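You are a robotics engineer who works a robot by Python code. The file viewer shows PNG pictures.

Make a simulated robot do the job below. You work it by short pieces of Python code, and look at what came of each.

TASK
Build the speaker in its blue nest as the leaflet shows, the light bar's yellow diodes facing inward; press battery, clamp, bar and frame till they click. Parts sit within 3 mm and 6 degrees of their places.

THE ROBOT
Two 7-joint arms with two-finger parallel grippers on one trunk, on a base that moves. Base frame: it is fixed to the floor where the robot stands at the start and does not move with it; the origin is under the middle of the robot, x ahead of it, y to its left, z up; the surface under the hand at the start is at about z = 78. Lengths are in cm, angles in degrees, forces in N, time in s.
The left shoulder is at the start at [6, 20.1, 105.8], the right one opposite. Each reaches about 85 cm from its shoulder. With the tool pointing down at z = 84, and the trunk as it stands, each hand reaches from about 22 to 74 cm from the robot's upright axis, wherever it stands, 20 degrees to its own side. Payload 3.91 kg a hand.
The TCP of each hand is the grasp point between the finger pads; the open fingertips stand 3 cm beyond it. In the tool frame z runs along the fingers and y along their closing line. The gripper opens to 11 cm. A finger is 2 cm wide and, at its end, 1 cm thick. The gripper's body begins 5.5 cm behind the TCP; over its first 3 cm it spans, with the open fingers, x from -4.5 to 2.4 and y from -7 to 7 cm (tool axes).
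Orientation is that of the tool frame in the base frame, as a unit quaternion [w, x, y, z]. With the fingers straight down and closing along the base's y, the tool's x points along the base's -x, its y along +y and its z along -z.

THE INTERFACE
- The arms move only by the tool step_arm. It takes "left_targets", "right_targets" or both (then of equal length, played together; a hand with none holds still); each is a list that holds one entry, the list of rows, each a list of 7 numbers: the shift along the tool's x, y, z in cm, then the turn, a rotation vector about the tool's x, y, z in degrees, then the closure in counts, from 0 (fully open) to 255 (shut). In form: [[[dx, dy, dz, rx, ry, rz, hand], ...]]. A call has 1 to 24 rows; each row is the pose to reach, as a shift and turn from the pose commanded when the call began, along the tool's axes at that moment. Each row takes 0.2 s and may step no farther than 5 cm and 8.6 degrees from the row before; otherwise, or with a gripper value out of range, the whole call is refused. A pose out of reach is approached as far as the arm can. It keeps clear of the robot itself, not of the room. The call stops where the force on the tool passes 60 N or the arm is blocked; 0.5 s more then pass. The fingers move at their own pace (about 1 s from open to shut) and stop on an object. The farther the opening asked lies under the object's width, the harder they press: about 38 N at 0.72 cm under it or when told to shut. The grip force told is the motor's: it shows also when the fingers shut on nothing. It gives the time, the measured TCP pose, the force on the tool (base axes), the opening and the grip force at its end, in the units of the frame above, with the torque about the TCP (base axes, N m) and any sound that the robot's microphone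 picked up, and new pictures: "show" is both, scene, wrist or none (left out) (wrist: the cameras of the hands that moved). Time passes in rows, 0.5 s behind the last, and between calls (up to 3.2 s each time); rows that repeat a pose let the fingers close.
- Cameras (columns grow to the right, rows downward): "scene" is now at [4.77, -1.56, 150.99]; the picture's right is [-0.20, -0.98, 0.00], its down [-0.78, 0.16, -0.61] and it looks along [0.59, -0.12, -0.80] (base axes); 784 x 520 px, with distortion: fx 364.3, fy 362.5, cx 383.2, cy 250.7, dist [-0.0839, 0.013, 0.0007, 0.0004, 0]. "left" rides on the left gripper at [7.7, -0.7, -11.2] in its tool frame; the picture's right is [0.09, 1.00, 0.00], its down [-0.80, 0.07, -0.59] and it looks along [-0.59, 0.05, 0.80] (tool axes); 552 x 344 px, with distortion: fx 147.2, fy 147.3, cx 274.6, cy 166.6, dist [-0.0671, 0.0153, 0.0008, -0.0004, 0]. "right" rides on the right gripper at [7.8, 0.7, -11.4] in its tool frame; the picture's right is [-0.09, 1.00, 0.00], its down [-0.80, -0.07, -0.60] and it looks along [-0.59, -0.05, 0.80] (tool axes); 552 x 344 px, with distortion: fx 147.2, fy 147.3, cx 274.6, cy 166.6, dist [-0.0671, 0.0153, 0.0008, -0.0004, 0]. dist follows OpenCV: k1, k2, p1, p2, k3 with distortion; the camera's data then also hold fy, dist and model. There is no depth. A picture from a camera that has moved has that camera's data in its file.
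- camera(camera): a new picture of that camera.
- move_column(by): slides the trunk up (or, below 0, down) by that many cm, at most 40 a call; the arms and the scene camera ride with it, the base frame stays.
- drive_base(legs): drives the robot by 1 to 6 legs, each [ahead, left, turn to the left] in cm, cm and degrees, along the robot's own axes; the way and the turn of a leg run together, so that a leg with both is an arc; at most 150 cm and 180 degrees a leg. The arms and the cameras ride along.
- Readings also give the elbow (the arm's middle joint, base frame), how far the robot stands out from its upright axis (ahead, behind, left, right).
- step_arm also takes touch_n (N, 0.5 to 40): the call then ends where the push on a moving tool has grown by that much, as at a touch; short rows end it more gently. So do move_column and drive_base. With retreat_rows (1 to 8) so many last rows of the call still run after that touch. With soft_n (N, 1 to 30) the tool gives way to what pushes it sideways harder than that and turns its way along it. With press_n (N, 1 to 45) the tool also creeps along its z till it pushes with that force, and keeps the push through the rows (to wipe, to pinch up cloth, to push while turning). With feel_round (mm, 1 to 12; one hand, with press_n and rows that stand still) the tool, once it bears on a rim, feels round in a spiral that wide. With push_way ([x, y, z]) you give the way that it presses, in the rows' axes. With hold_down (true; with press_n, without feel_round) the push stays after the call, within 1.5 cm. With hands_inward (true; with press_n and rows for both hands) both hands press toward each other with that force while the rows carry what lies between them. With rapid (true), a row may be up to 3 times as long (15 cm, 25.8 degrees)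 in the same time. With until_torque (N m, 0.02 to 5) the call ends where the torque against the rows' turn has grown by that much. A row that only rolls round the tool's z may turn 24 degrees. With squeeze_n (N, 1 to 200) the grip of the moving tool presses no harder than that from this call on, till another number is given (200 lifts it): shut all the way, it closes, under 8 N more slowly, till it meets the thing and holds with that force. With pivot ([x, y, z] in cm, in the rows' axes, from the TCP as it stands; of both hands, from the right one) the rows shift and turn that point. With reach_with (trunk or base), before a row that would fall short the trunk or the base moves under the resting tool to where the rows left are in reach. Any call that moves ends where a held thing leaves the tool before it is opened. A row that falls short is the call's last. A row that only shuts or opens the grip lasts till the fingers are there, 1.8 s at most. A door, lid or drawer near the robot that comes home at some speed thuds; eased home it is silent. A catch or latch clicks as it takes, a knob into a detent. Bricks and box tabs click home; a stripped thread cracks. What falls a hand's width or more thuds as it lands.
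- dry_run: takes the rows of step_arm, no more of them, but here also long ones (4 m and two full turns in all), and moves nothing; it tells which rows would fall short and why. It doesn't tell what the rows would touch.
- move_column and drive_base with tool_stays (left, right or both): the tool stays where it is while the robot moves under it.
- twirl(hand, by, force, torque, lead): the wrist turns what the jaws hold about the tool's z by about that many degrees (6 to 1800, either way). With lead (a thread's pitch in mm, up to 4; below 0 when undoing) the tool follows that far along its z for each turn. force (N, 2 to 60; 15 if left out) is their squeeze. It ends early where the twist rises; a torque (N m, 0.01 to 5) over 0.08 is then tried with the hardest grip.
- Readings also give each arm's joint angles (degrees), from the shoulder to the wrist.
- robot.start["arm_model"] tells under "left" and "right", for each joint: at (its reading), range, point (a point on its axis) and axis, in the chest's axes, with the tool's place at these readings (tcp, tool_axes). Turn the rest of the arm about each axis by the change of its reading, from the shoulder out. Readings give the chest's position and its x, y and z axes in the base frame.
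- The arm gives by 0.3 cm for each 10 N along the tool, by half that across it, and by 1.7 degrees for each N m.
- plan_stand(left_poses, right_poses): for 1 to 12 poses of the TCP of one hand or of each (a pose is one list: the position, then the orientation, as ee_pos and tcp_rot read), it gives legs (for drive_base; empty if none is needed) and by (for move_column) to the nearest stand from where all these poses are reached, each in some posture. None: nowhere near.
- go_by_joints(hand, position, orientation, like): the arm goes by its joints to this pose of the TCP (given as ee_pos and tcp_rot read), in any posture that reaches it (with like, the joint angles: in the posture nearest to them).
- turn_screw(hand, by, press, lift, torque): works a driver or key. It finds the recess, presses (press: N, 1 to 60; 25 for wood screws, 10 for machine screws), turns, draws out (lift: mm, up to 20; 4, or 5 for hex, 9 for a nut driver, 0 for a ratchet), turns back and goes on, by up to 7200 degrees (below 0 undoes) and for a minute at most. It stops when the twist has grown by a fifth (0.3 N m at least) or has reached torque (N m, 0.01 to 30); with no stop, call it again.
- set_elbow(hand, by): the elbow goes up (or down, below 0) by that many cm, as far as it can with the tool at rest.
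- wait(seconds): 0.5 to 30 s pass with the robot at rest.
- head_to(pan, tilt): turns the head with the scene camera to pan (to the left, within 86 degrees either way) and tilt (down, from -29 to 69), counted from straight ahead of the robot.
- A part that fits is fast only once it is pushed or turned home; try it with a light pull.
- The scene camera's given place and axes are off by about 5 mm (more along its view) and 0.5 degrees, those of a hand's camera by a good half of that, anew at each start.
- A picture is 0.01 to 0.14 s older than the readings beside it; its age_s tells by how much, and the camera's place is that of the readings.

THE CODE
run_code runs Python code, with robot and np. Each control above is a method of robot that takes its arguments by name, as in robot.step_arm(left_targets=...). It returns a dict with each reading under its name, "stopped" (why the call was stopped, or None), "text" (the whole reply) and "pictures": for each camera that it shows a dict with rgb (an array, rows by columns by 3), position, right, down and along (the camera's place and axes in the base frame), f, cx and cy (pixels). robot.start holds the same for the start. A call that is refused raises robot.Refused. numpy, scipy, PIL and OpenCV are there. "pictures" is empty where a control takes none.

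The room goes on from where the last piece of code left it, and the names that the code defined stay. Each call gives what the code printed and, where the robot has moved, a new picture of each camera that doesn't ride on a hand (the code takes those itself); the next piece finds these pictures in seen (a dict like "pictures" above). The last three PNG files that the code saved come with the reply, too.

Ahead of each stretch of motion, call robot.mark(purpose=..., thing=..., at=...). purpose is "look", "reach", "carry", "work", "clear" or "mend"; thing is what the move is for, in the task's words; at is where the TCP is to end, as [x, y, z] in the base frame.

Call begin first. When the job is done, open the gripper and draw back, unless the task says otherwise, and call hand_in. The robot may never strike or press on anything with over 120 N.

Request:
begin()

```text
The code runs in /workdir/runs/start0.
time: 0.0
left_ee_pos: [50.21, 23.42, 106.12]
left_tcp_rot: [-0.001, 0.0, 1.0, 0.0]
left_wrist_force: [0.4, 0.0, 0.6]
left_wrist_torque: [0.01, 0.0, 0.0]
left_opening: 11.01
left_grasp_force: 0.0
left_joint angles: [-5.7, 25.6, -0.6, 82.6, -20.5, 74.7, 11.1]
left_elbow: [20.49, 29.08, 134.96]
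right_ee_pos: [40.79, -18.08, 106.19]
right_tcp_rot: [-0.001, 0.001, 1.0, 0.0]
right_wrist_force: [0.2, -0.3, -0.5]
right_wrist_torque: [-0.01, 0.02, -0.03]
right_opening: 10.97
right_grasp_force: 0.1
right_joint angles: [-10.5, 13.4, 5.1, 103.2, -21.8, 70.4, 24.2]
right_elbow: [13.7, -29.96, 137.31]
trunk travel left (down, up): [-50.2, 8.8]
robot x, y, heading: [0.36, -0.15, 0.1]
stands out: [54.8, 28.7, 35.8, 37.0]
chest position: [0.26, 0.01, 105.76]
chest axes: [[1.0, 0.0, -0.0018], [0.0, 1.0, -0.0001], [0.0018, 0.0001, 1.0]]
head pan, tilt: [-11.8, 52.7]
at 0 s; pictures: scene
```

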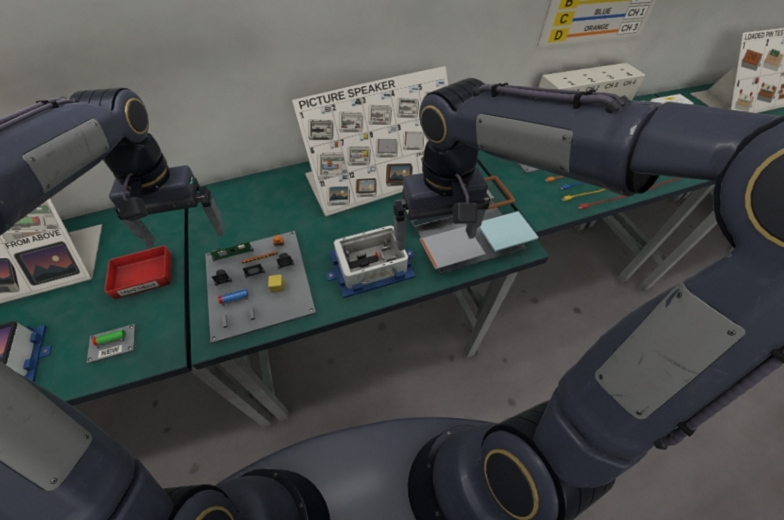

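```python
from PIL import Image
import cv2
print(robot.start.keys())
for c in ['scene','left','right']:
    r=robot.camera(camera=c)
    p=r['pictures'][c]
    print(c,{k:v for k,v in p.items() if k!='rgb'})
    im=Image.fromarray(p['rgb']); im.resize((im.width*2,im.height*2),Image.LANCZOS).save(f'{c}.png')
print(robot.start['arm_model'])
```

```text
dict_keys(['stopped', 'text', 'time', 'left_ee_pos', 'left_tcp_rot', 'left_wrist_force', 'left_wrist_torque', 'left_opening', 'left_grasp_force', 'left_joint angles', 'left_elbow', 'right_ee_pos', 'right_tcp_rot', 'right_wrist_force', 'right_wrist_torque', 'right_opening', 'right_grasp_force', 'right_joint angles', 'right_elbow', 'trunk travel left (down, up)', 'robot x, y, heading', 'stands out', 'chest position', 'chest axes', 'head pan, tilt', 'pictures', 'arm_model'])
scene {'position': array([  4.77,  -1.56, 150.99]), 'right': array([-2.047e-01, -9.788e-01,  4.000e-04]), 'down': array([-0.7793,  0.1627, -0.6052]), 'along': array([ 0.5923, -0.1242, -0.7961]), 'f': 364.3, 'cx': 383.2, 'cy': 250.7, 'fy': 362.5, 'dist': array([-0.0839,  0.013 ,  0.0007,  0.0004,  0.    ]), 'model': 'radial', 'age_s': 0.031}
left {'position': array([ 42.61,  22.82, 117.22]), 'right': array([-0.0879,  0.9961,  0.0013]), 'down': array([0.8009, 0.0698, 0.5947]), 'along': array([ 0.5923,  0.0534, -0.804 ]), 'f': 147.2, 'cx': 274.6, 'cy': 166.6, 'fy': 147.3, 'dist': array([-0.0671,  0.0153,  0.0008, -0.0004,  0.    ]), 'model': 'radial', 'age_s': 0.025}
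right {'position': array([ 32.73, -17.36, 117.44]), 'right': array([ 8.990e-02,  9.959e-01, -2.000e-04]), 'down': array([ 0.8022, -0.0722,  0.5927]), 'along': array([ 0.5903, -0.0535, -0.8054]), 'f': 147.2, 'cx': 274.6, 'cy': 166.6, 'fy': 147.3, 'dist': array([-0.0671,  0.0153,  0.0008, -0.0004,  0.    ]), 'model': 'radial', 'age_s': 0.036}
{'left': {'at': [-5.69, 25.56, -0.6, 82.57, -20.47, 74.68, 11.09], 'range': [[-129.0, 129.0], [-84.0, 118.0], [-147.0, 147.0], [2.0, 152.0], [-164.0, 164.0], [-115.0, 115.0], [-172.0, 172.0]], 'point': [[5.84, 14.62, -15.08], [5.81, 20.13, 0.03], [10.15, 22.86, 8.78], [20.27, 29.23, 29.2], [29.73, 27.38, 26.59], [49.82, 23.44, 21.03], [49.84, 23.44, 14.03]], 'axis': [[-0.0017, 0.3428, 0.9394], [0.0997, 0.9348, -0.341], [-0.4278, -0.2691, -0.8629], [0.0904, 0.9371, -0.3371], [-0.9471, 0.1855, 0.2619], [0.1924, 0.9813, 0.0005], [-0.0025, 0.0, 1.0]], 'slides': [False, False, False, False, False, False, False], 'tcp': [49.87, 23.44, 0.53], 'tool_axes': [[-1.0, 0.0, -0.0025], [0.0, 1.0, 0.0001], [0.0025, 0.0, -1.0]]}, 'right': {'at': [-10.48, 13.39, 5.13, 103.19, -21.8, 70.41, 24.15], 'range': [[-129.0, 129.0], [-84.0, 118.0], [-147.0, 147.0], [2.0, 152.0], [-164.0, 164.0], [-115.0, 115.0], [-172.0, 172.0]], 'point': [[5.84, -14.63, -15.09], [5.81, -20.15, 0.03], [8.1, -23.13, 9.45], [13.45, -30.09, 31.42], [22.05, -26.24, 28.1], [40.3, -18.05, 21.03], [40.32, -18.05, 14.03]], 'axis': [[0.0017, 0.343, -0.9394], [-0.1825, 0.9237, 0.3369], [0.2261, -0.2941, 0.9287], [-0.2672, 0.898, 0.3494], [0.8605, 0.3856, -0.333], [-0.4093, 0.9124, -0.0009], [0.0026, 0.0002, -1.0]], 'slides': [False, False, False, False, False, False, False], 'tcp': [40.35, -18.05, 0.53], 'tool_axes': [[-1.0, -0.0001, -0.0026], [-0.0001, 1.0, 0.0002], [0.0026, 0.0002, -1.0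]]}}
at 0 s; pictures: scene.png, left.png, right.png
```

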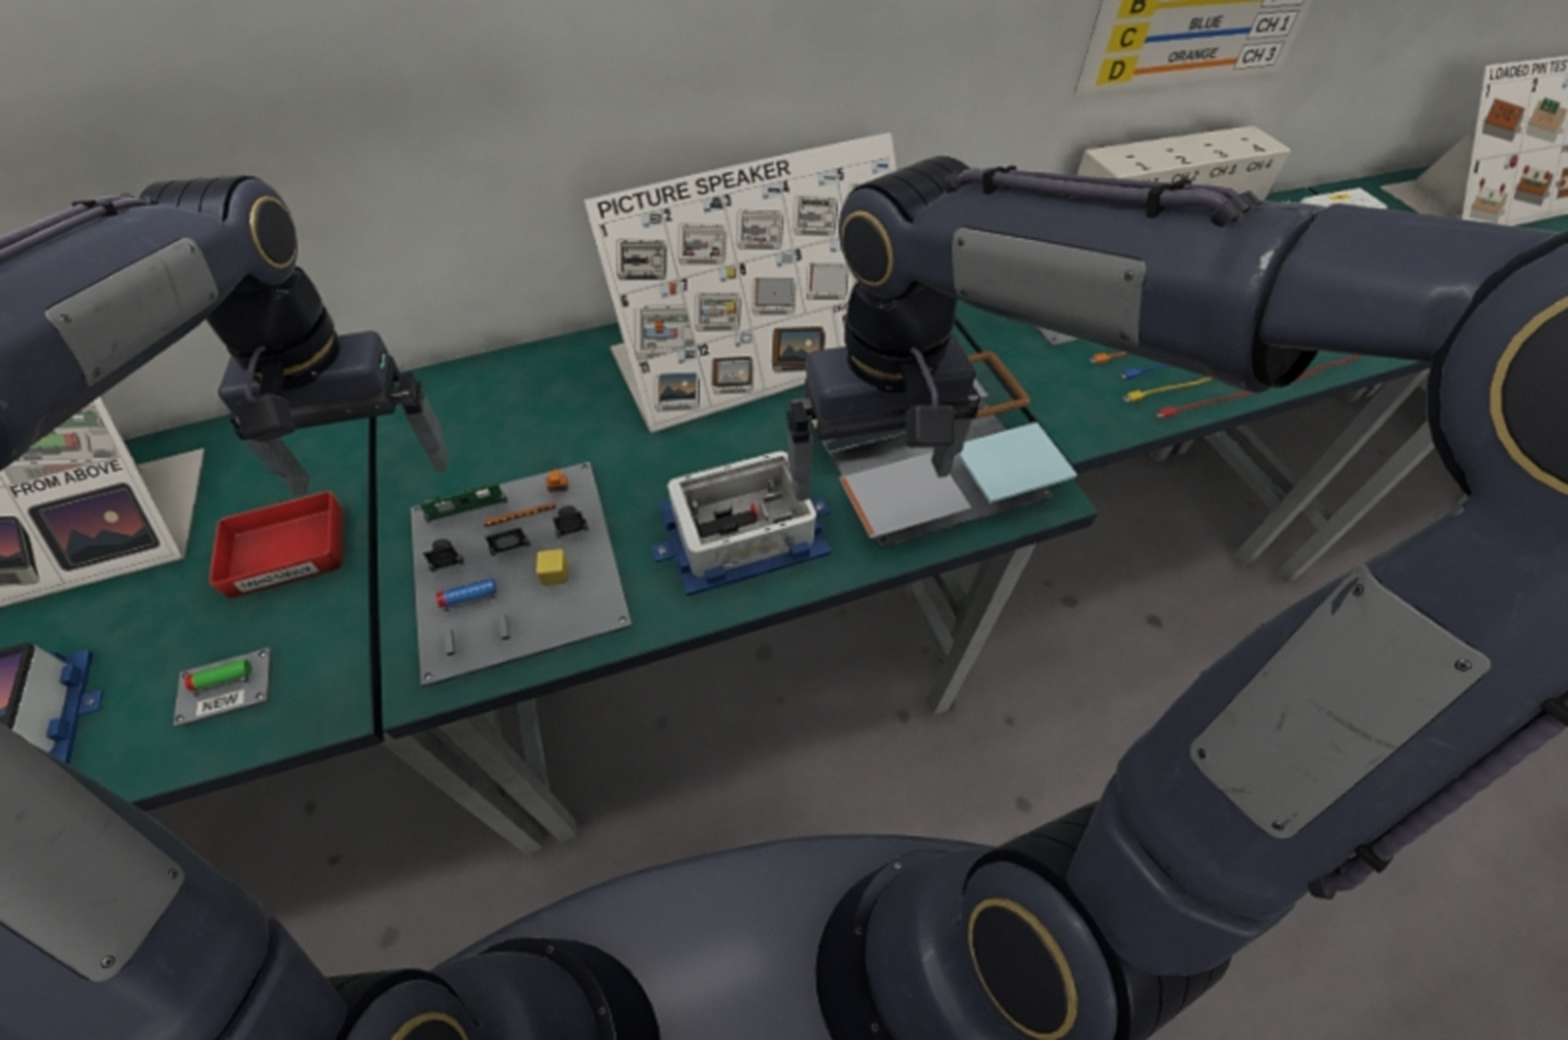

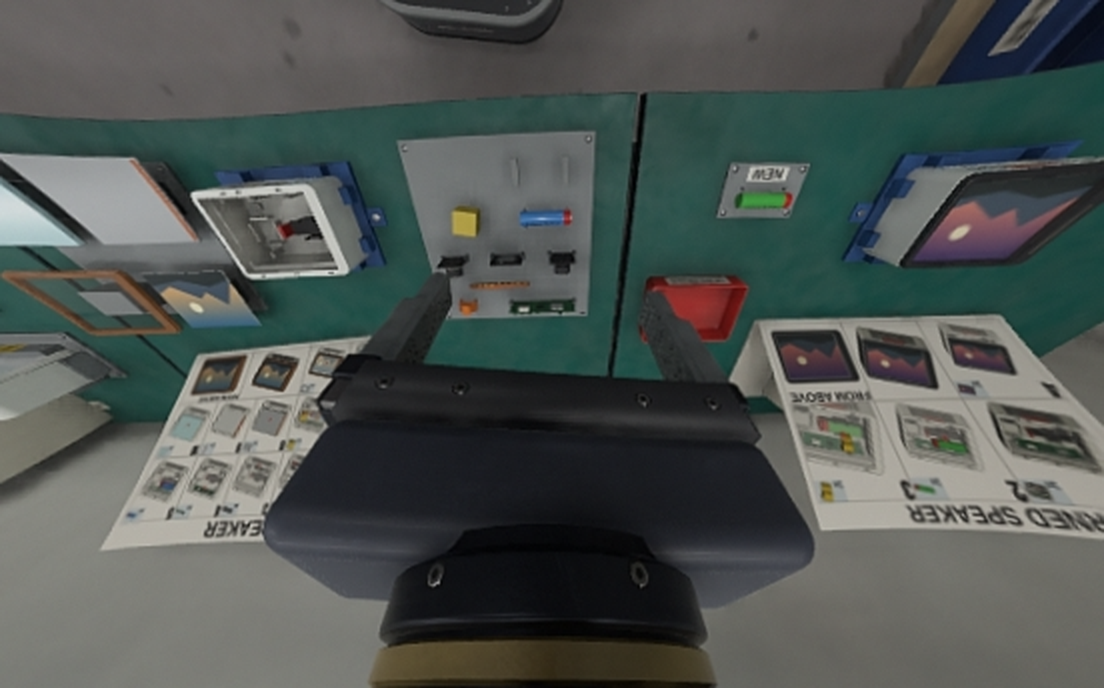

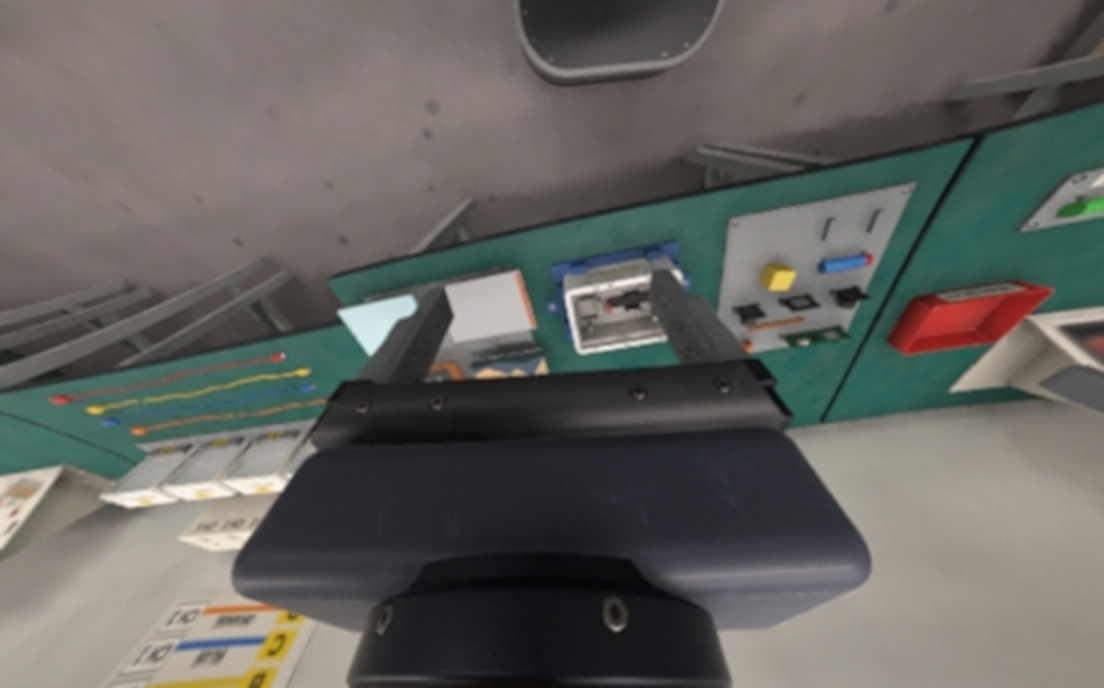

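```python
from scipy.spatial.transform import Rotation as Rot
def K(p): return np.array([[p['f'],0,p['cx']],[0,p.get('fy',p['f']),p['cy']],[0,0,1]])
def Rc(p): return np.stack([p['right'],p['down'],p['along']],1)
def ray(p,uv):
    u=cv2.undistortPointsIter(np.array(uv,float).reshape(-1,1,2),K(p),np.array(p['dist'],float),None,None,(cv2.TERM_CRITERIA_COUNT|cv2.TERM_CRITERIA_EPS,100,1e-9)).reshape(-1,2)
    d=np.c_[u,np.ones(len(u))]@Rc(p).T
    return d/np.linalg.norm(d,axis=1,keepdims=True)
def onz(p,uv,z):
    d=ray(p,uv); o=np.array(p['position']); t=(z-o[2])/d[:,2]
    return (o+d*t[:,None])
def proj(p,X):
    X=np.array(X,float).reshape(-1,3)
    Xc=(X-np.array(p['position']))@Rc(p)
    uv,_=cv2.projectPoints(Xc.reshape(-1,1,3),np.zeros(3),np.zeros(3),K(p),np.array(p['dist'],float))
    return uv.reshape(-1,2)
def tri(obs):
    A=np.zeros((3,3));b=np.zeros(3)
    for p,uv in obs:
        d=ray(p,uv)[0];M=np.eye(3)-np.outer(d,d);A+=M;b+=M@np.array(p['position'])
    X=np.linalg.solve(A,b)
    return X,[np.round(proj(p,X)[0]-uv,1) for p,uv in obs]
from PIL import ImageDraw
def crop(p,box,s,name,rot=False,grid=0):
    a=p['rgb'] if isinstance(p,dict) else p
    im=Image.fromarray(a).crop(box); im=im.resize((int(im.width*s),int(im.height*s)),Image.BICUBIC)
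    if grid:
        d=ImageDraw.Draw(im)
        for x in range((box[0]//grid+1)*grid,box[2],grid):
            X=(x+0.5-box[0])*s; d.line([(X,0),(X,8)],fill=(255,255,0)); d.text((X+2,8),str(x),fill=(255,255,0))
        for y in range((box[1]//grid+1)*grid,box[3],grid):
            Y=(y+0.5-box[1])*s; d.line([(0,Y),(8,Y)],fill=(255,255,0)); d.text((10,Y-5),str(y),fill=(255,255,0))
    if rot: im=im.rotate(180)
    im.save(name); return im
def avg(c,n=6):
    ps=[robot.camera(camera=c)['pictures'][c] for i in range(n)]
    p=dict(ps[-1]); p['rgb']=np.clip(np.mean([q['rgb'].astype(float) for q in ps],0)+.5,0,255).astype(np.uint8); 
    p['noise']=np.std(ps[0]['rgb'].astype(float)-ps[-1]['rgb'].astype(float))
    return p
S0=avg('scene');L0=avg('left');R0=avg('right')
print(S0['noise'],L0['noise'],R0['noise'])
crop(S0,(285,55,465,225),7,'a.png',grid=20)
crop(S0,(195,215,335,350),8,'b.png',grid=20)
crop(S0,(315,160,565,310),6,'c.png',grid=20)
print(onz(S0,[(210,342),(316,313),(295,231),(205,253),(342,297),(414,276),(326,215),(195,366),(547,258),(370,260)],78))
```

```text
1.0833956590070086 2.555557476469914 1.527544902418572
[[ 42.40502857  28.70071081  78.        ]
 [ 44.93662914   5.36305335  78.        ]
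 [ 70.26604081   8.5022794   78.        ]
 [ 67.68218493  31.80465402  78.        ]
 [ 47.86090367  -0.9254389   78.        ]
 [ 50.09195855 -18.59476601  78.        ]
 [ 74.31011459  -0.1815713   78.        ]
 [ 37.48816454  31.53605405  78.        ]
 [ 48.3788574  -52.88624725  78.        ]
 [ 56.9037813   -9.16377713  78.        ]]
at 0 s; pictures: a.png, b.png, c.png
```

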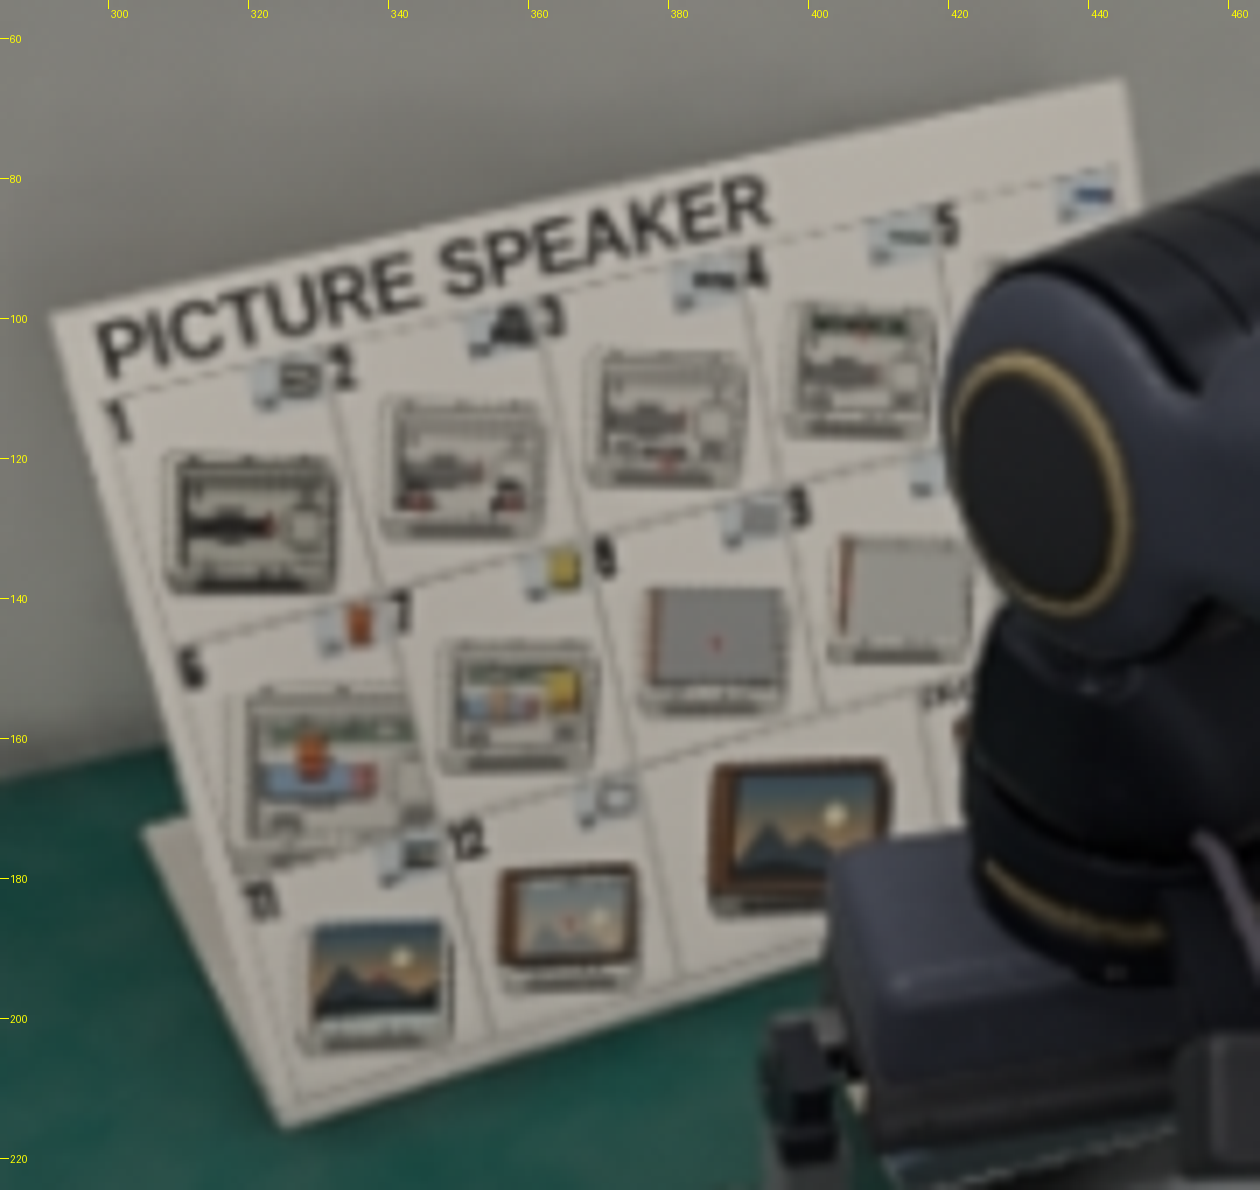

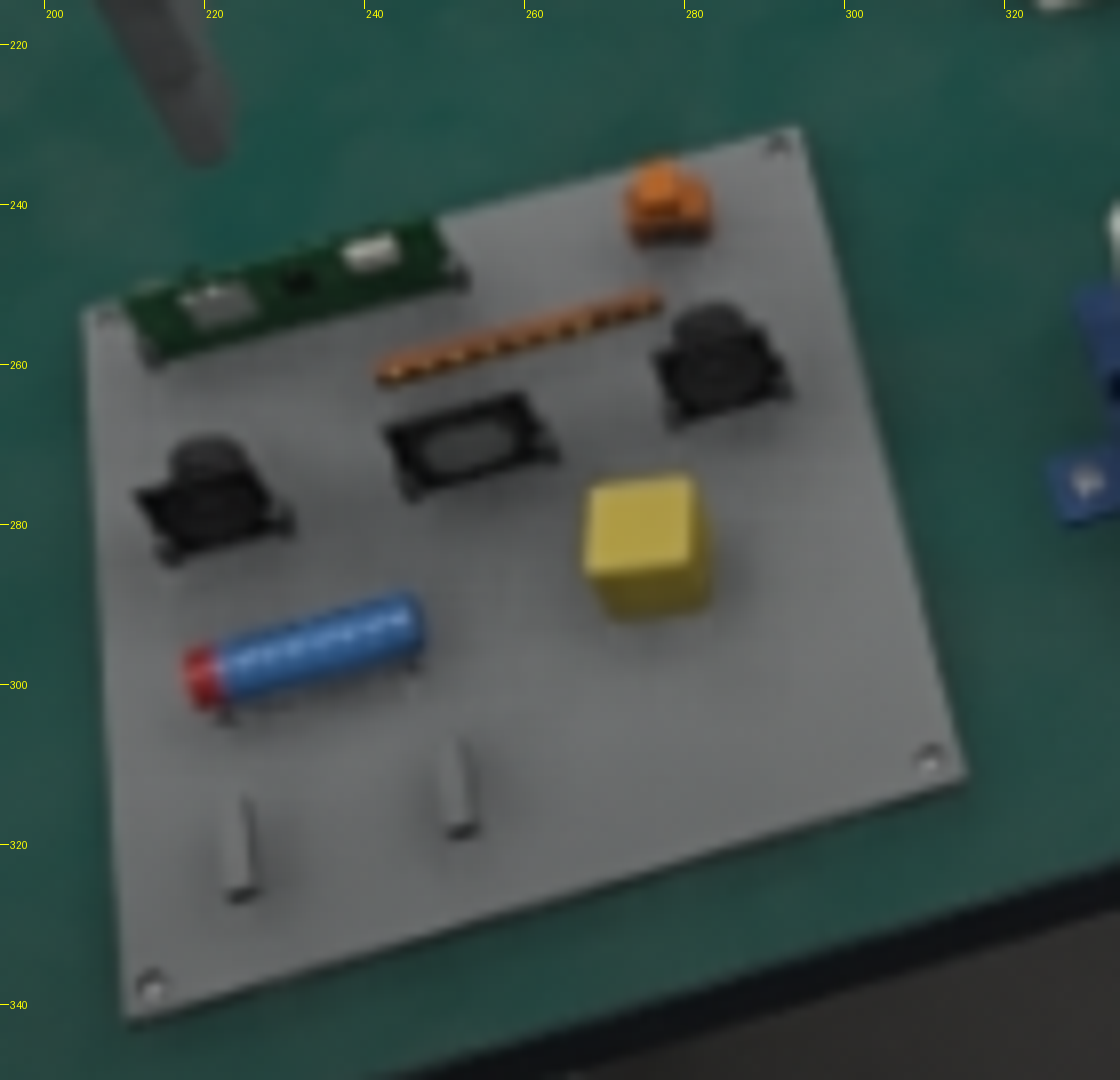

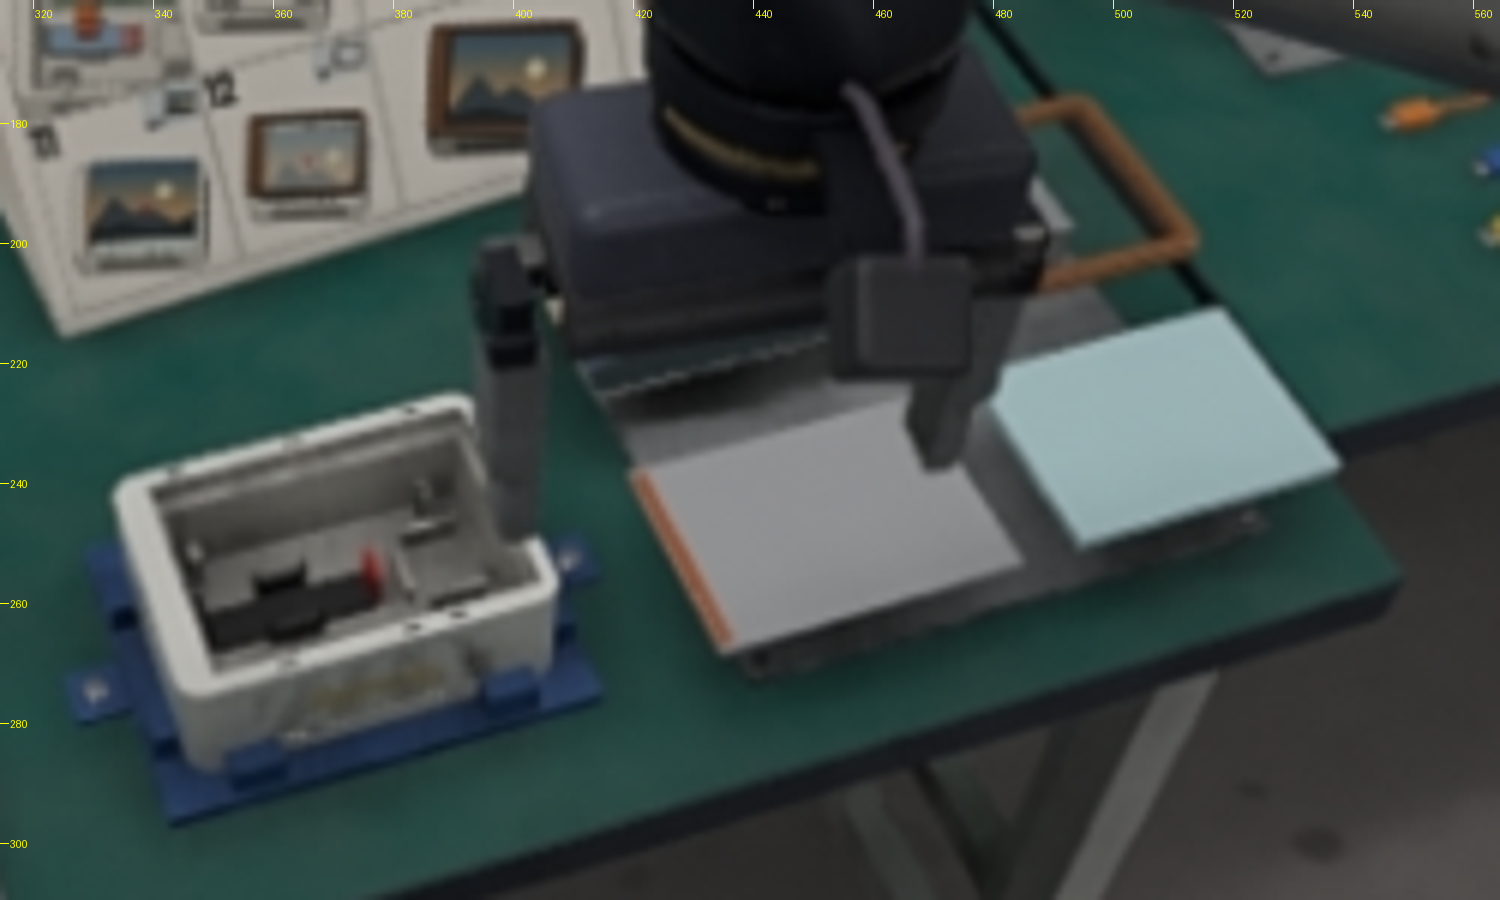

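```python
crop(L0,(190,55,310,170),9,'a.png',rot=True)
crop(L0,(0,65,205,185),7,'b.png',rot=True)
crop(L0,(45,160,190,280),8,'c.png',rot=True)
```

```text
at 0 s; pictures: a.png, b.png, c.png
```

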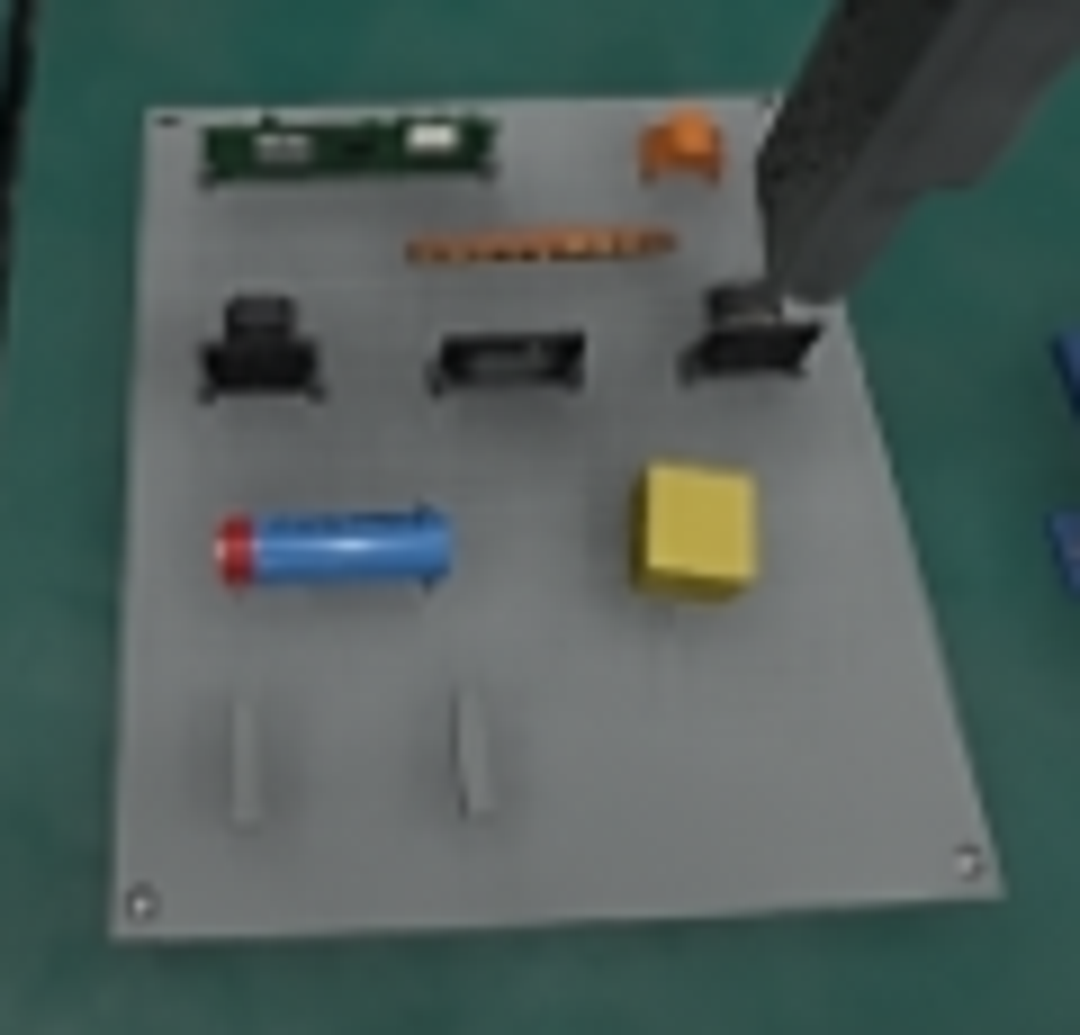

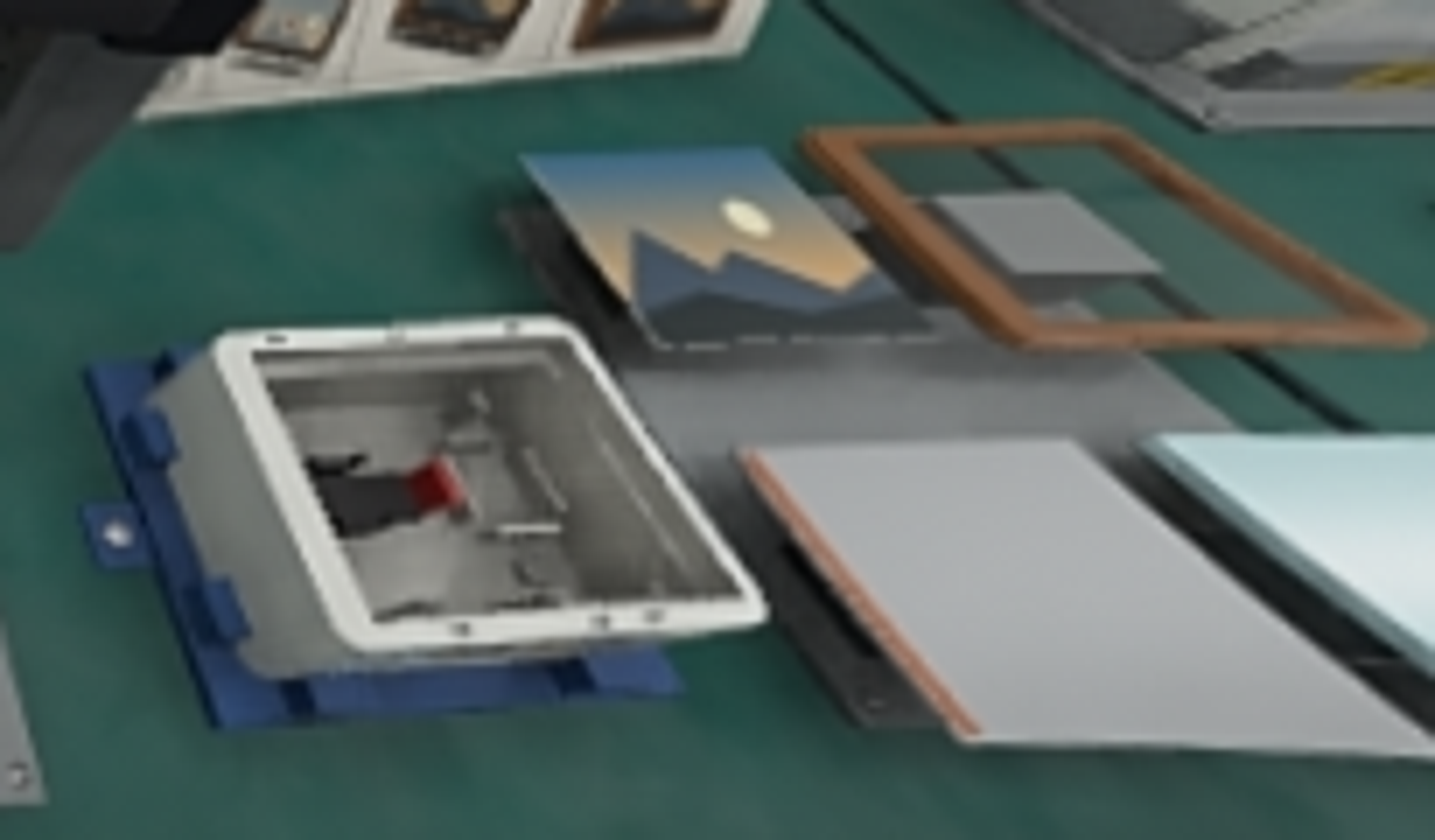

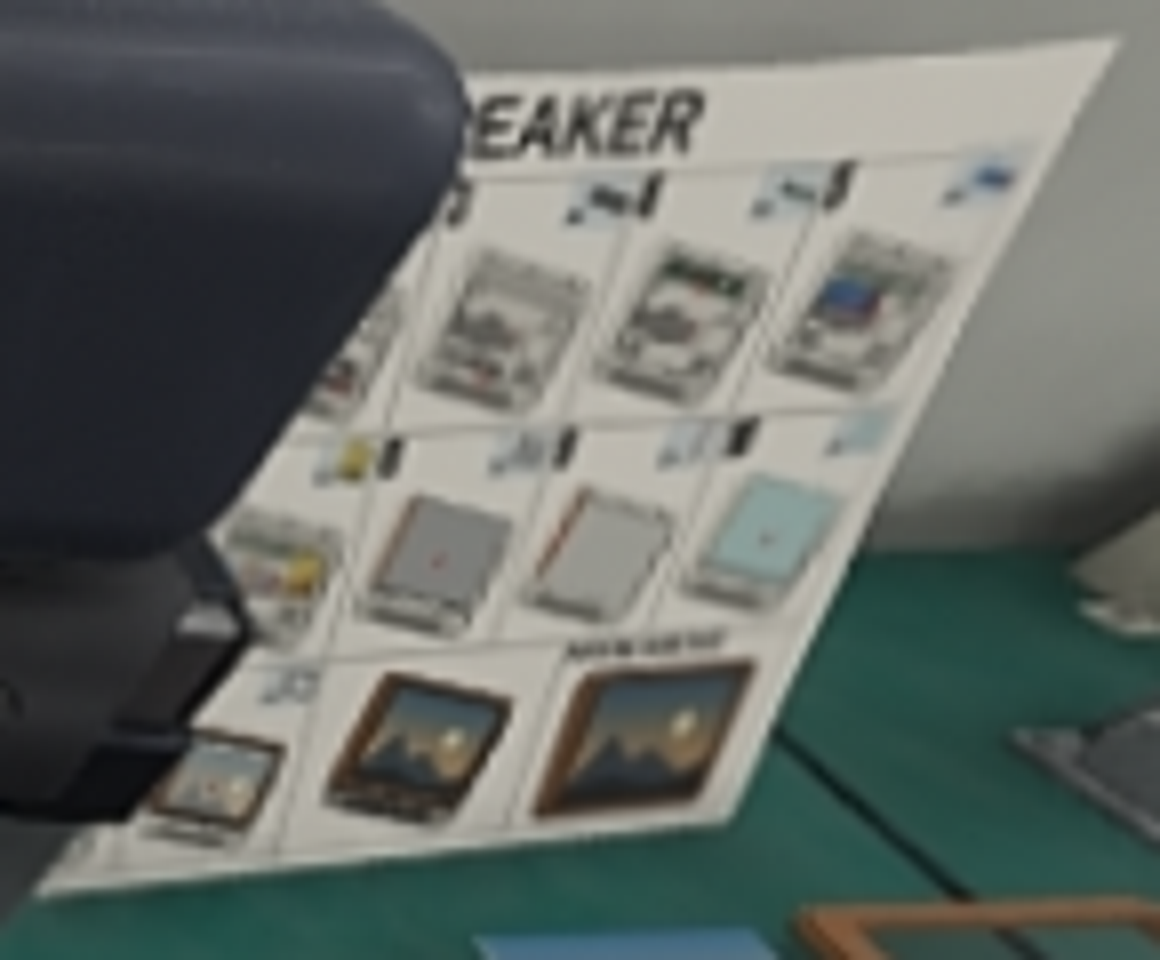

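```python
np.set_printoptions(precision=2,suppress=True,linewidth=160)
def rc(box,s,xy): return (box[2]-xy[0]/s-.5, box[3]-xy[1]/s-.5)
def nc(box,s,xy): return (box[0]+xy[0]/s-.5, box[1]+xy[1]/s-.5)
print('leaf TR',tri([(S0,(445,65.6)),(L0,(49.5,274.75))]))
print('leaf BR',onz(L0,[(98.9,176.75)],78),'BL',onz(S0,[(325.3,215.8)],78))
X,_=tri([(S0,(445,65.6)),(L0,(49.5,274.75))]); print('TL',onz(S0,[(291.5,99)],X[2]))
bl=(0,65,205,185);bs=(315,160,565,310)
for n,l,s in [('hole FL',(277,338),(176,470)),('hole FR',(513,327),(410,409)),('hole NL',(461,628),(289,663)),('hole NR',(654,616),(458,614)),('tray FL',(735,450),(628,474)),('tray NL',(962,742),(722,656)),('guide NL?',(1160,437),(985,385)),('frame NR',(1428,330),(1200,245)),('nest NL',(217,727),(170,825)),('nest screw',(118,535),(95,692)),('pic NL',(662,350),(597,397))]:
    print(n,tri([(S0,nc(bs,6,s)),(L0,rc(bl,7,l))]))
bl=(190,55,310,170);bs=(195,215,335,350)
for n,l,s in [('scr NL',(141,903),(152,988)),('scr NR',(967,860),(929,760)),('scr FR',(767,102),(778,146)),('foam NL',(648,574),(585,572)),('foam FR',(755,474),(692,476)),('rad TL',(443,335),(382,430)),('rad TR',(586,333),(524,393)),('bar L',(408,247),(375,368)),('bar R',(676,235),(660,292)),('clamp',(695,130),(657,180)),('pcb conn',(432,134),(371,248)),('spk1 TL',(200,345),(135,492)),('batt',(218,548),(186,682))]:
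    print(n,tri([(S0,nc(bs,8,s)),(L0,rc(bl,9,l))]))
```

```text
leaf TR (array([ 98.75, -38.87, 103.58]), [array([0.8, 2.6]), array([-1.2,  3.1])])
leaf BR [[ 81.85 -39.74  78.  ]] BL [[74.05  0.04 78.  ]]
TL [[ 91.07   3.55 103.58]]
hole FL (array([60.33, -3.6 , 83.71]), [array([-0.1,  0.7]), array([-0.2,  0.6])])
hole FR (array([ 61.7 , -13.38,  83.4 ]), [array([-0.1,  1.1]), array([-0.4,  1. ])])
hole NL (array([50.65, -6.46, 83.31]), [array([-0.1,  0.3]), array([-0.1,  0.2])])
hole NR (array([ 51.49, -13.11,  83.28]), [array([-0.1,  0.6]), array([-0.3,  0.6])])
tray FL (array([ 58.27, -21.81,  81.26]), [array([-0.1,  1. ]), array([-0.4,  0.8])])
tray NL (array([ 49.1 , -23.12,  80.88]), [array([-0.1,  0.6]), array([-0.3,  0.5])])
guide NL? (array([ 60.4 , -38.38,  80.73]), [array([-0.1,  0.7]), array([-0.3,  0.7])])
frame NR (array([ 66.17, -51.06,  80.93]), [array([-0. ,  1.2]), array([-0.8,  1.1])])
nest NL (array([48.13, -1.14, 77.56]), [array([ 0.1, -0.2]), array([ 0.1, -0.2])])
nest screw (array([54.49,  0.99, 77.98]), [array([-0. ,  0.1]), array([-0. ,  0.1])])
pic NL (array([ 62.46, -21.59,  81.2 ]), [array([-0.1,  1.5]), array([-0.6,  1.3])])
scr NL (array([43.52, 27.73, 77.76]), [array([ 1.7, -1. ]), array([ 1.6, -0.8])])
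scr NR (array([46.2 ,  6.39, 77.98]), [array([ 0.3, -0.5]), array([ 0.4, -0.5])])
scr FR (array([69.15,  9.29, 78.68]), [array([-0. ,  0.2]), array([-0.1,  0.2])])
foam NL (array([51.97, 15.06, 81.59]), [array([ 0.2, -0.2]), array([ 0.2, -0.2])])
foam FR (array([54.86, 11.97, 81.36]), [array([ 0.2, -0.4]), array([ 0.3, -0.3])])
rad TL (array([57.86, 20.68, 82.09]), [array([ 0.4, -0.6]), array([ 0.4, -0.5])])
rad TR (array([58.31, 16.6 , 82.08]), [array([ 0.2, -0.4]), array([ 0.3, -0.3])])
bar L (array([61.66, 21.65, 80.11]), [array([ 0.1, -0.2]), array([ 0.1, -0.1])])
bar R (array([63.14, 13.1 , 79.59]), [array([-0. ,  0.2]), array([-0.1,  0.1])])
clamp (array([66.01, 12.69, 81.47]), [array([-0.1,  0.4]), array([-0.1,  0.3])])
pcb conn (array([64.41, 21.16, 82.44]), [array([ 0. , -0.1]), array([ 0.1, -0.1])])
spk1 TL (array([56.73, 27.47, 82.6 ]), [array([ 0.8, -0.8]), array([ 0.8, -0.6])])
batt (array([52.02, 26.67, 79.65]), [array([ 1.3, -1.1]), array([ 1.3, -0.8])])
at 0 s; pictures: none, as the robot has not moved
```

```python
print('base front',onz(R0,[(310,42)],20),onz(R0,[(310,42)],35))
robot.mark(purpose="reach",thing="speaker parts and blue nest",at=[57,15,106])
r=robot.drive_base(legs=[[9.0,-14.0,7.0]])
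print(r['text'])
S1=avg('scene');L1=avg('left');R1=avg('right')
crop(S1,(0,0,784,520),2,'a.png');crop(L1,(0,0,552,344),2,'b.png',rot=True);crop(R1,(0,0,552,344),2,'c.png',rot=True)
```

```text
base front [[25.4   1.84 20.  ]] [[26.53 -1.11 35.  ]]
time: 1.8
left_ee_pos: [56.94, 16.13, 106.1]
left_tcp_rot: [-0.002, -0.062, 0.998, -0.001]
left_wrist_force: [-1.1, -0.4, 0.0]
left_wrist_torque: [0.0, 0.04, 0.02]
left_opening: 11.01
left_grasp_force: 0.2
left_joint angles: [-5.7, 25.6, -0.6, 82.5, -20.4, 74.8, 11.1]
left_elbow: [26.6, 18.28, 135.0]
right_ee_pos: [52.59, -26.27, 106.13]
right_tcp_rot: [-0.001, -0.062, 0.998, 0.0]
right_wrist_force: [0.1, -0.1, 0.3]
right_wrist_torque: [0.02, 0.03, -0.01]
right_opening: 10.97
right_grasp_force: 0.1
right_joint angles: [-10.5, 13.5, 5.1, 103.0, -21.8, 70.5, 24.2]
right_elbow: [27.37, -41.35, 137.37]
trunk travel left (down, up): [-50.2, 8.8]
robot x, y, heading: [10.32, -13.71, 7.1]
stands out: [54.8, 28.7, 35.8, 37.0]
chest position: [10.12, -13.26, 105.76]
chest axes: [[0.9923, 0.1237, -0.002], [-0.1237, 0.9923, 0.0002], [0.002, 0.0001, 1.0]]
head pan, tilt: [-11.8, 52.7]
at 2 s; pictures: scene, a.png, b.png, c.png
```

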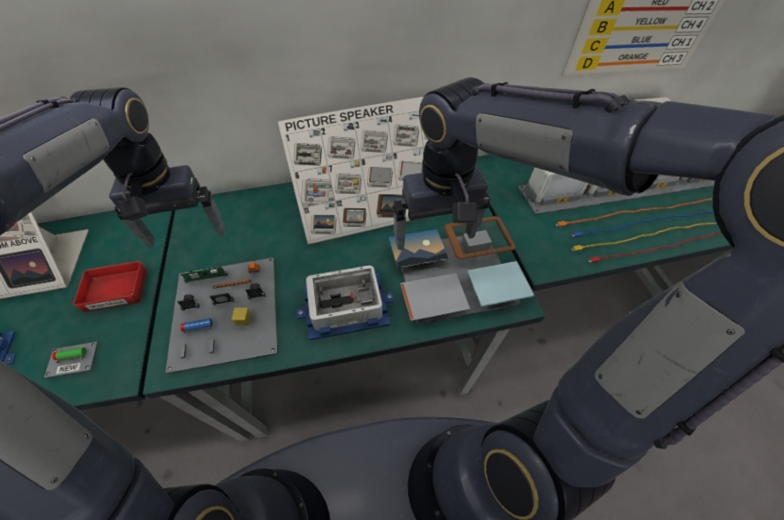

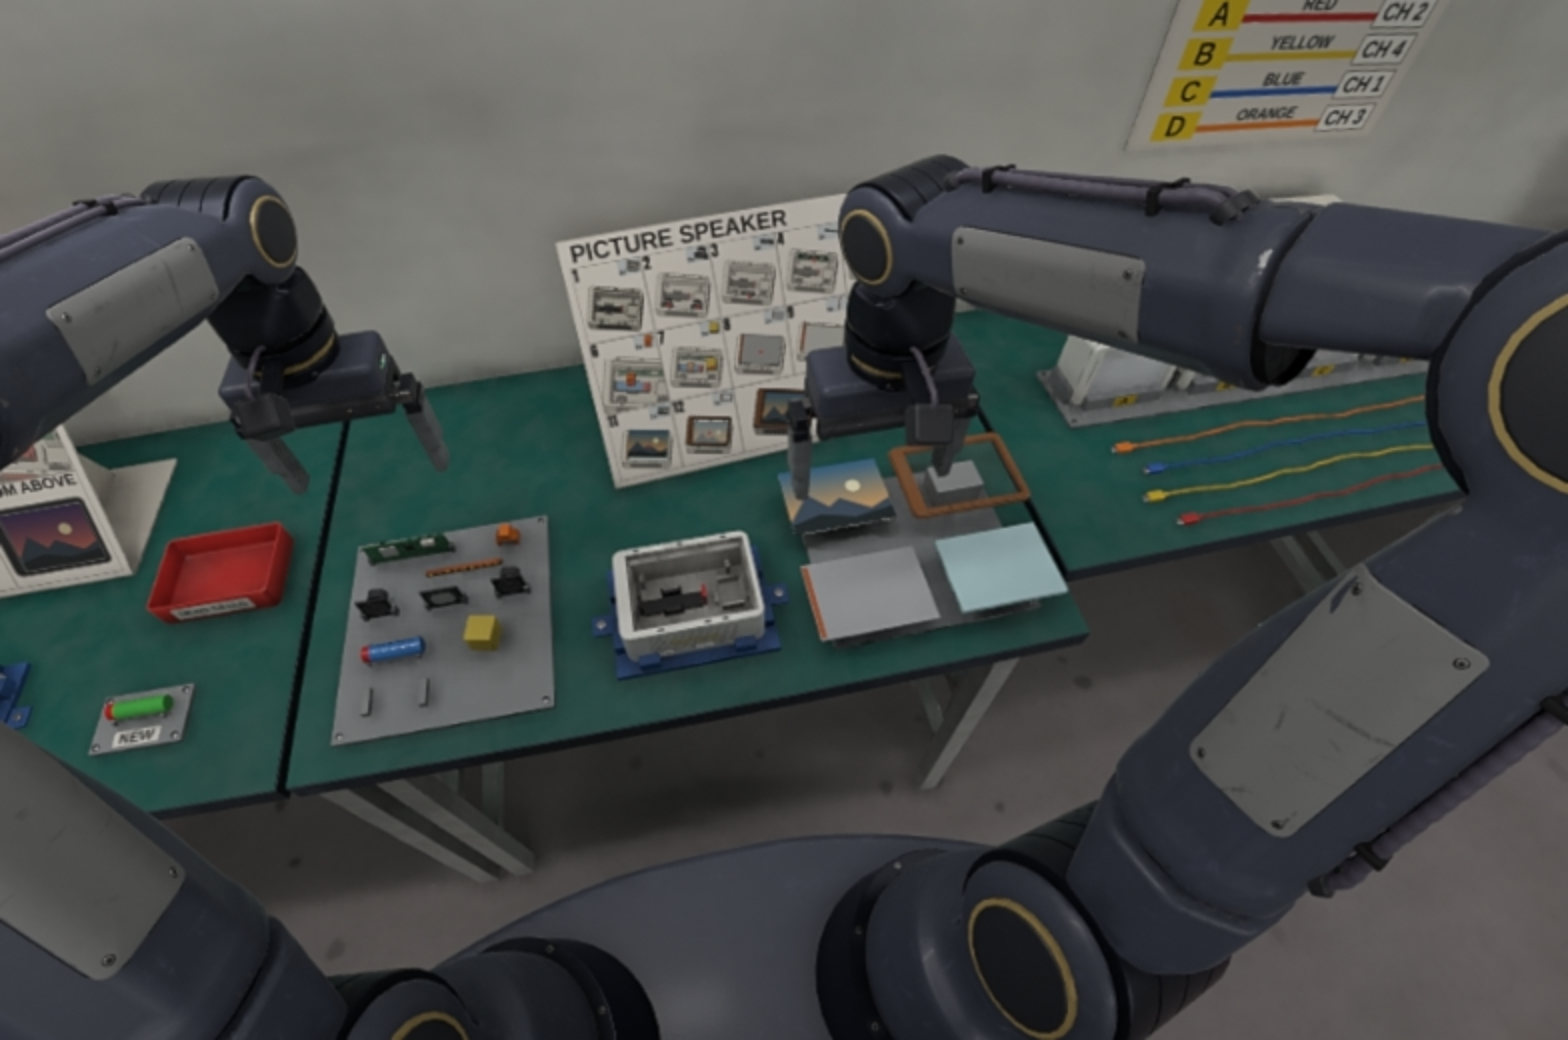

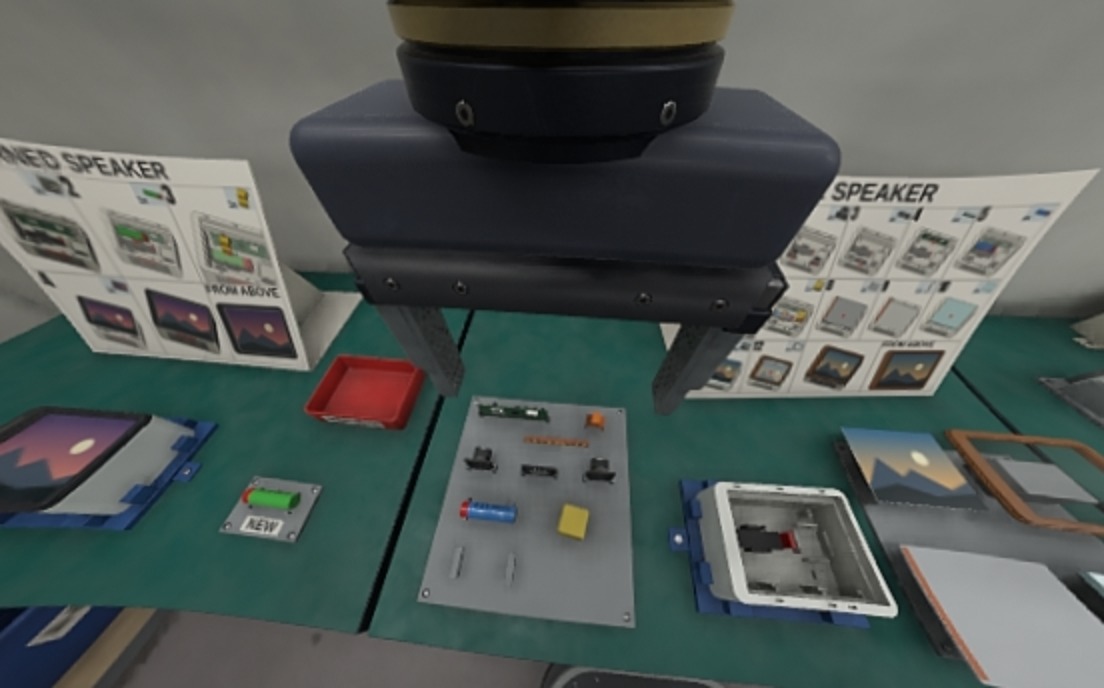

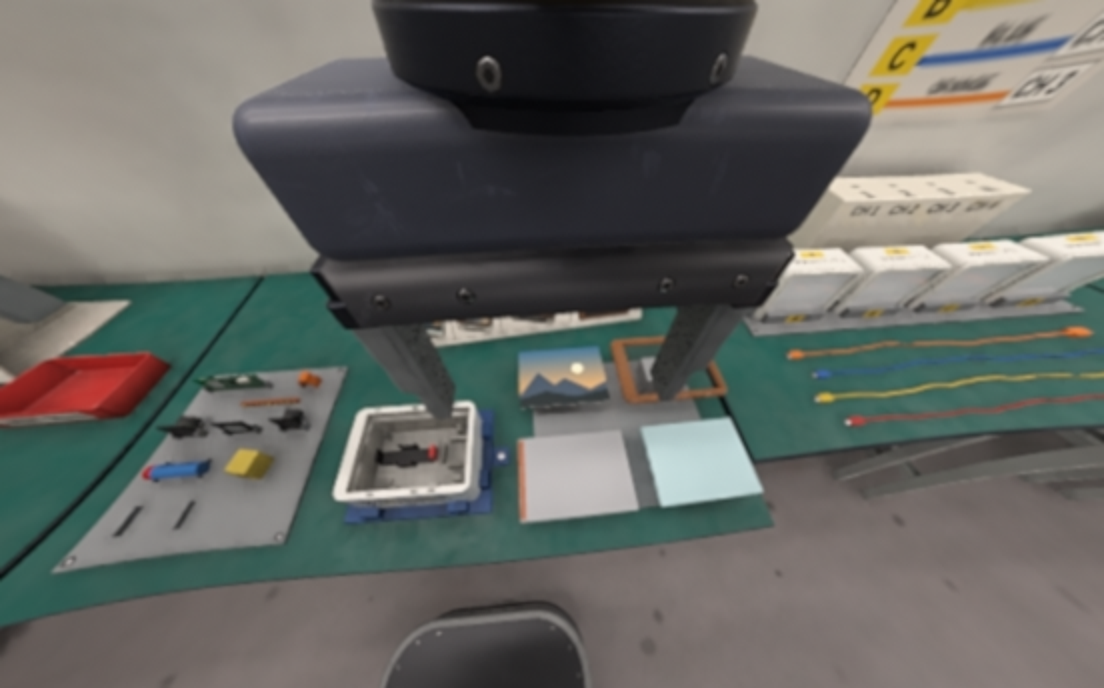

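```python
from scipy.optimize import least_squares
fb=(0,0,552,344)
obs=[(S0,(0,0),(325.3,215.8)),(S0,(0,1),(291.5,99)),(S0,(1,1),(445,65.6)),(L0,(1,1),(49.5,274.75)),(L0,(1,0),(98.9,176.75)),
(S1,(0,0),(308.3,243.7)),(S1,(0,1),(277.3,120.7)),(L1,(1,1),rc(fb,2,(1100,169))),(L1,(1,0),rc(fb,2,(934,395))),(R1,(1,0),rc(fb,2,(640,319)))]
def leafX(q,ab):
    o=q[:3];yaw,tilt,w,h=q[3:]
    ex=np.array([np.sin(yaw),-np.cos(yaw),0]);f=np.array([np.cos(yaw),np.sin(yaw),0])
    ey=f*np.sin(tilt)+np.array([0,0,np.cos(tilt)])
    return o+ex*w*ab[0]+ey*h*ab[1]
def res(q): return np.concatenate([proj(p,leafX(q,ab))[0]-uv for p,ab,uv in obs]+[[(q[2]-78)*3]])
s=least_squares(res,[74,0,78,.12,.5,38,30]);LQ=s.x;print(LQ,np.degrees(LQ[3:5]),s.fun)
for ab in [(0,0),(1,0),(0,1),(1,1)]: print(leafX(LQ,ab))
def rectify(p,o,ex,ey,w,h,ppc,interp=cv2.INTER_CUBIC):
    xs=(np.arange(int(w*ppc))+.5)/ppc; ys=(np.arange(int(h*ppc))+.5)/ppc
    X=np.array(o)[None,None]+xs[None,:,None]*np.array(ex)+ys[:,None,None]*np.array(ey)
    Xc=(X-np.array(p['position']))@Rc(p)
    x=Xc[...,0]/Xc[...,2];y=Xc[...,1]/Xc[...,2];k1,k2,p1,p2,k3=p['dist'];r2=x*x+y*y
    f=1+k1*r2+k2*r2*r2
    u=(x*f+2*p1*x*y+p2*(r2+2*x*x))*p['f']+p['cx'];v=(y*f+p1*(r2+2*y*y)+2*p2*x*y)*p['fy']+p['cy']
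    u[Xc[...,2]<=0]=-10
    return cv2.remap(p['rgb'],u.astype(np.float32),v.astype(np.float32),interp)
def leafpic(p,ppc=36):
    o=leafX(LQ,(0,1));ex=(leafX(LQ,(1,1))-o)/LQ[5];ey=(leafX(LQ,(0,0))-o)/LQ[6]
    return rectify(p,o,ex,ey,LQ[5],LQ[6],ppc)
Image.fromarray(leafpic(S1)).save('a.png');Image.fromarray(leafpic(L1)).save('b.png')
crop(S1,(290,255,400,345),12,'c.png',grid=10)
```

```text
[74.72  0.5  77.34  0.19  0.55 42.67 30.65] [10.8  31.53] [-1.63  0.14  0.39  1.62 -0.49  3.61  0.51  2.19 -1.27  0.32 -1.02 -0.58  2.18  0.37  0.35  3.    0.02  0.08 -0.93 -0.5  -1.99]
[74.72  0.5  77.34]
[ 82.72 -41.42  77.34]
[ 90.47   3.51 103.46]
[ 98.47 -38.41 103.46]
at 2 s; pictures: a.png, b.png, c.png
```

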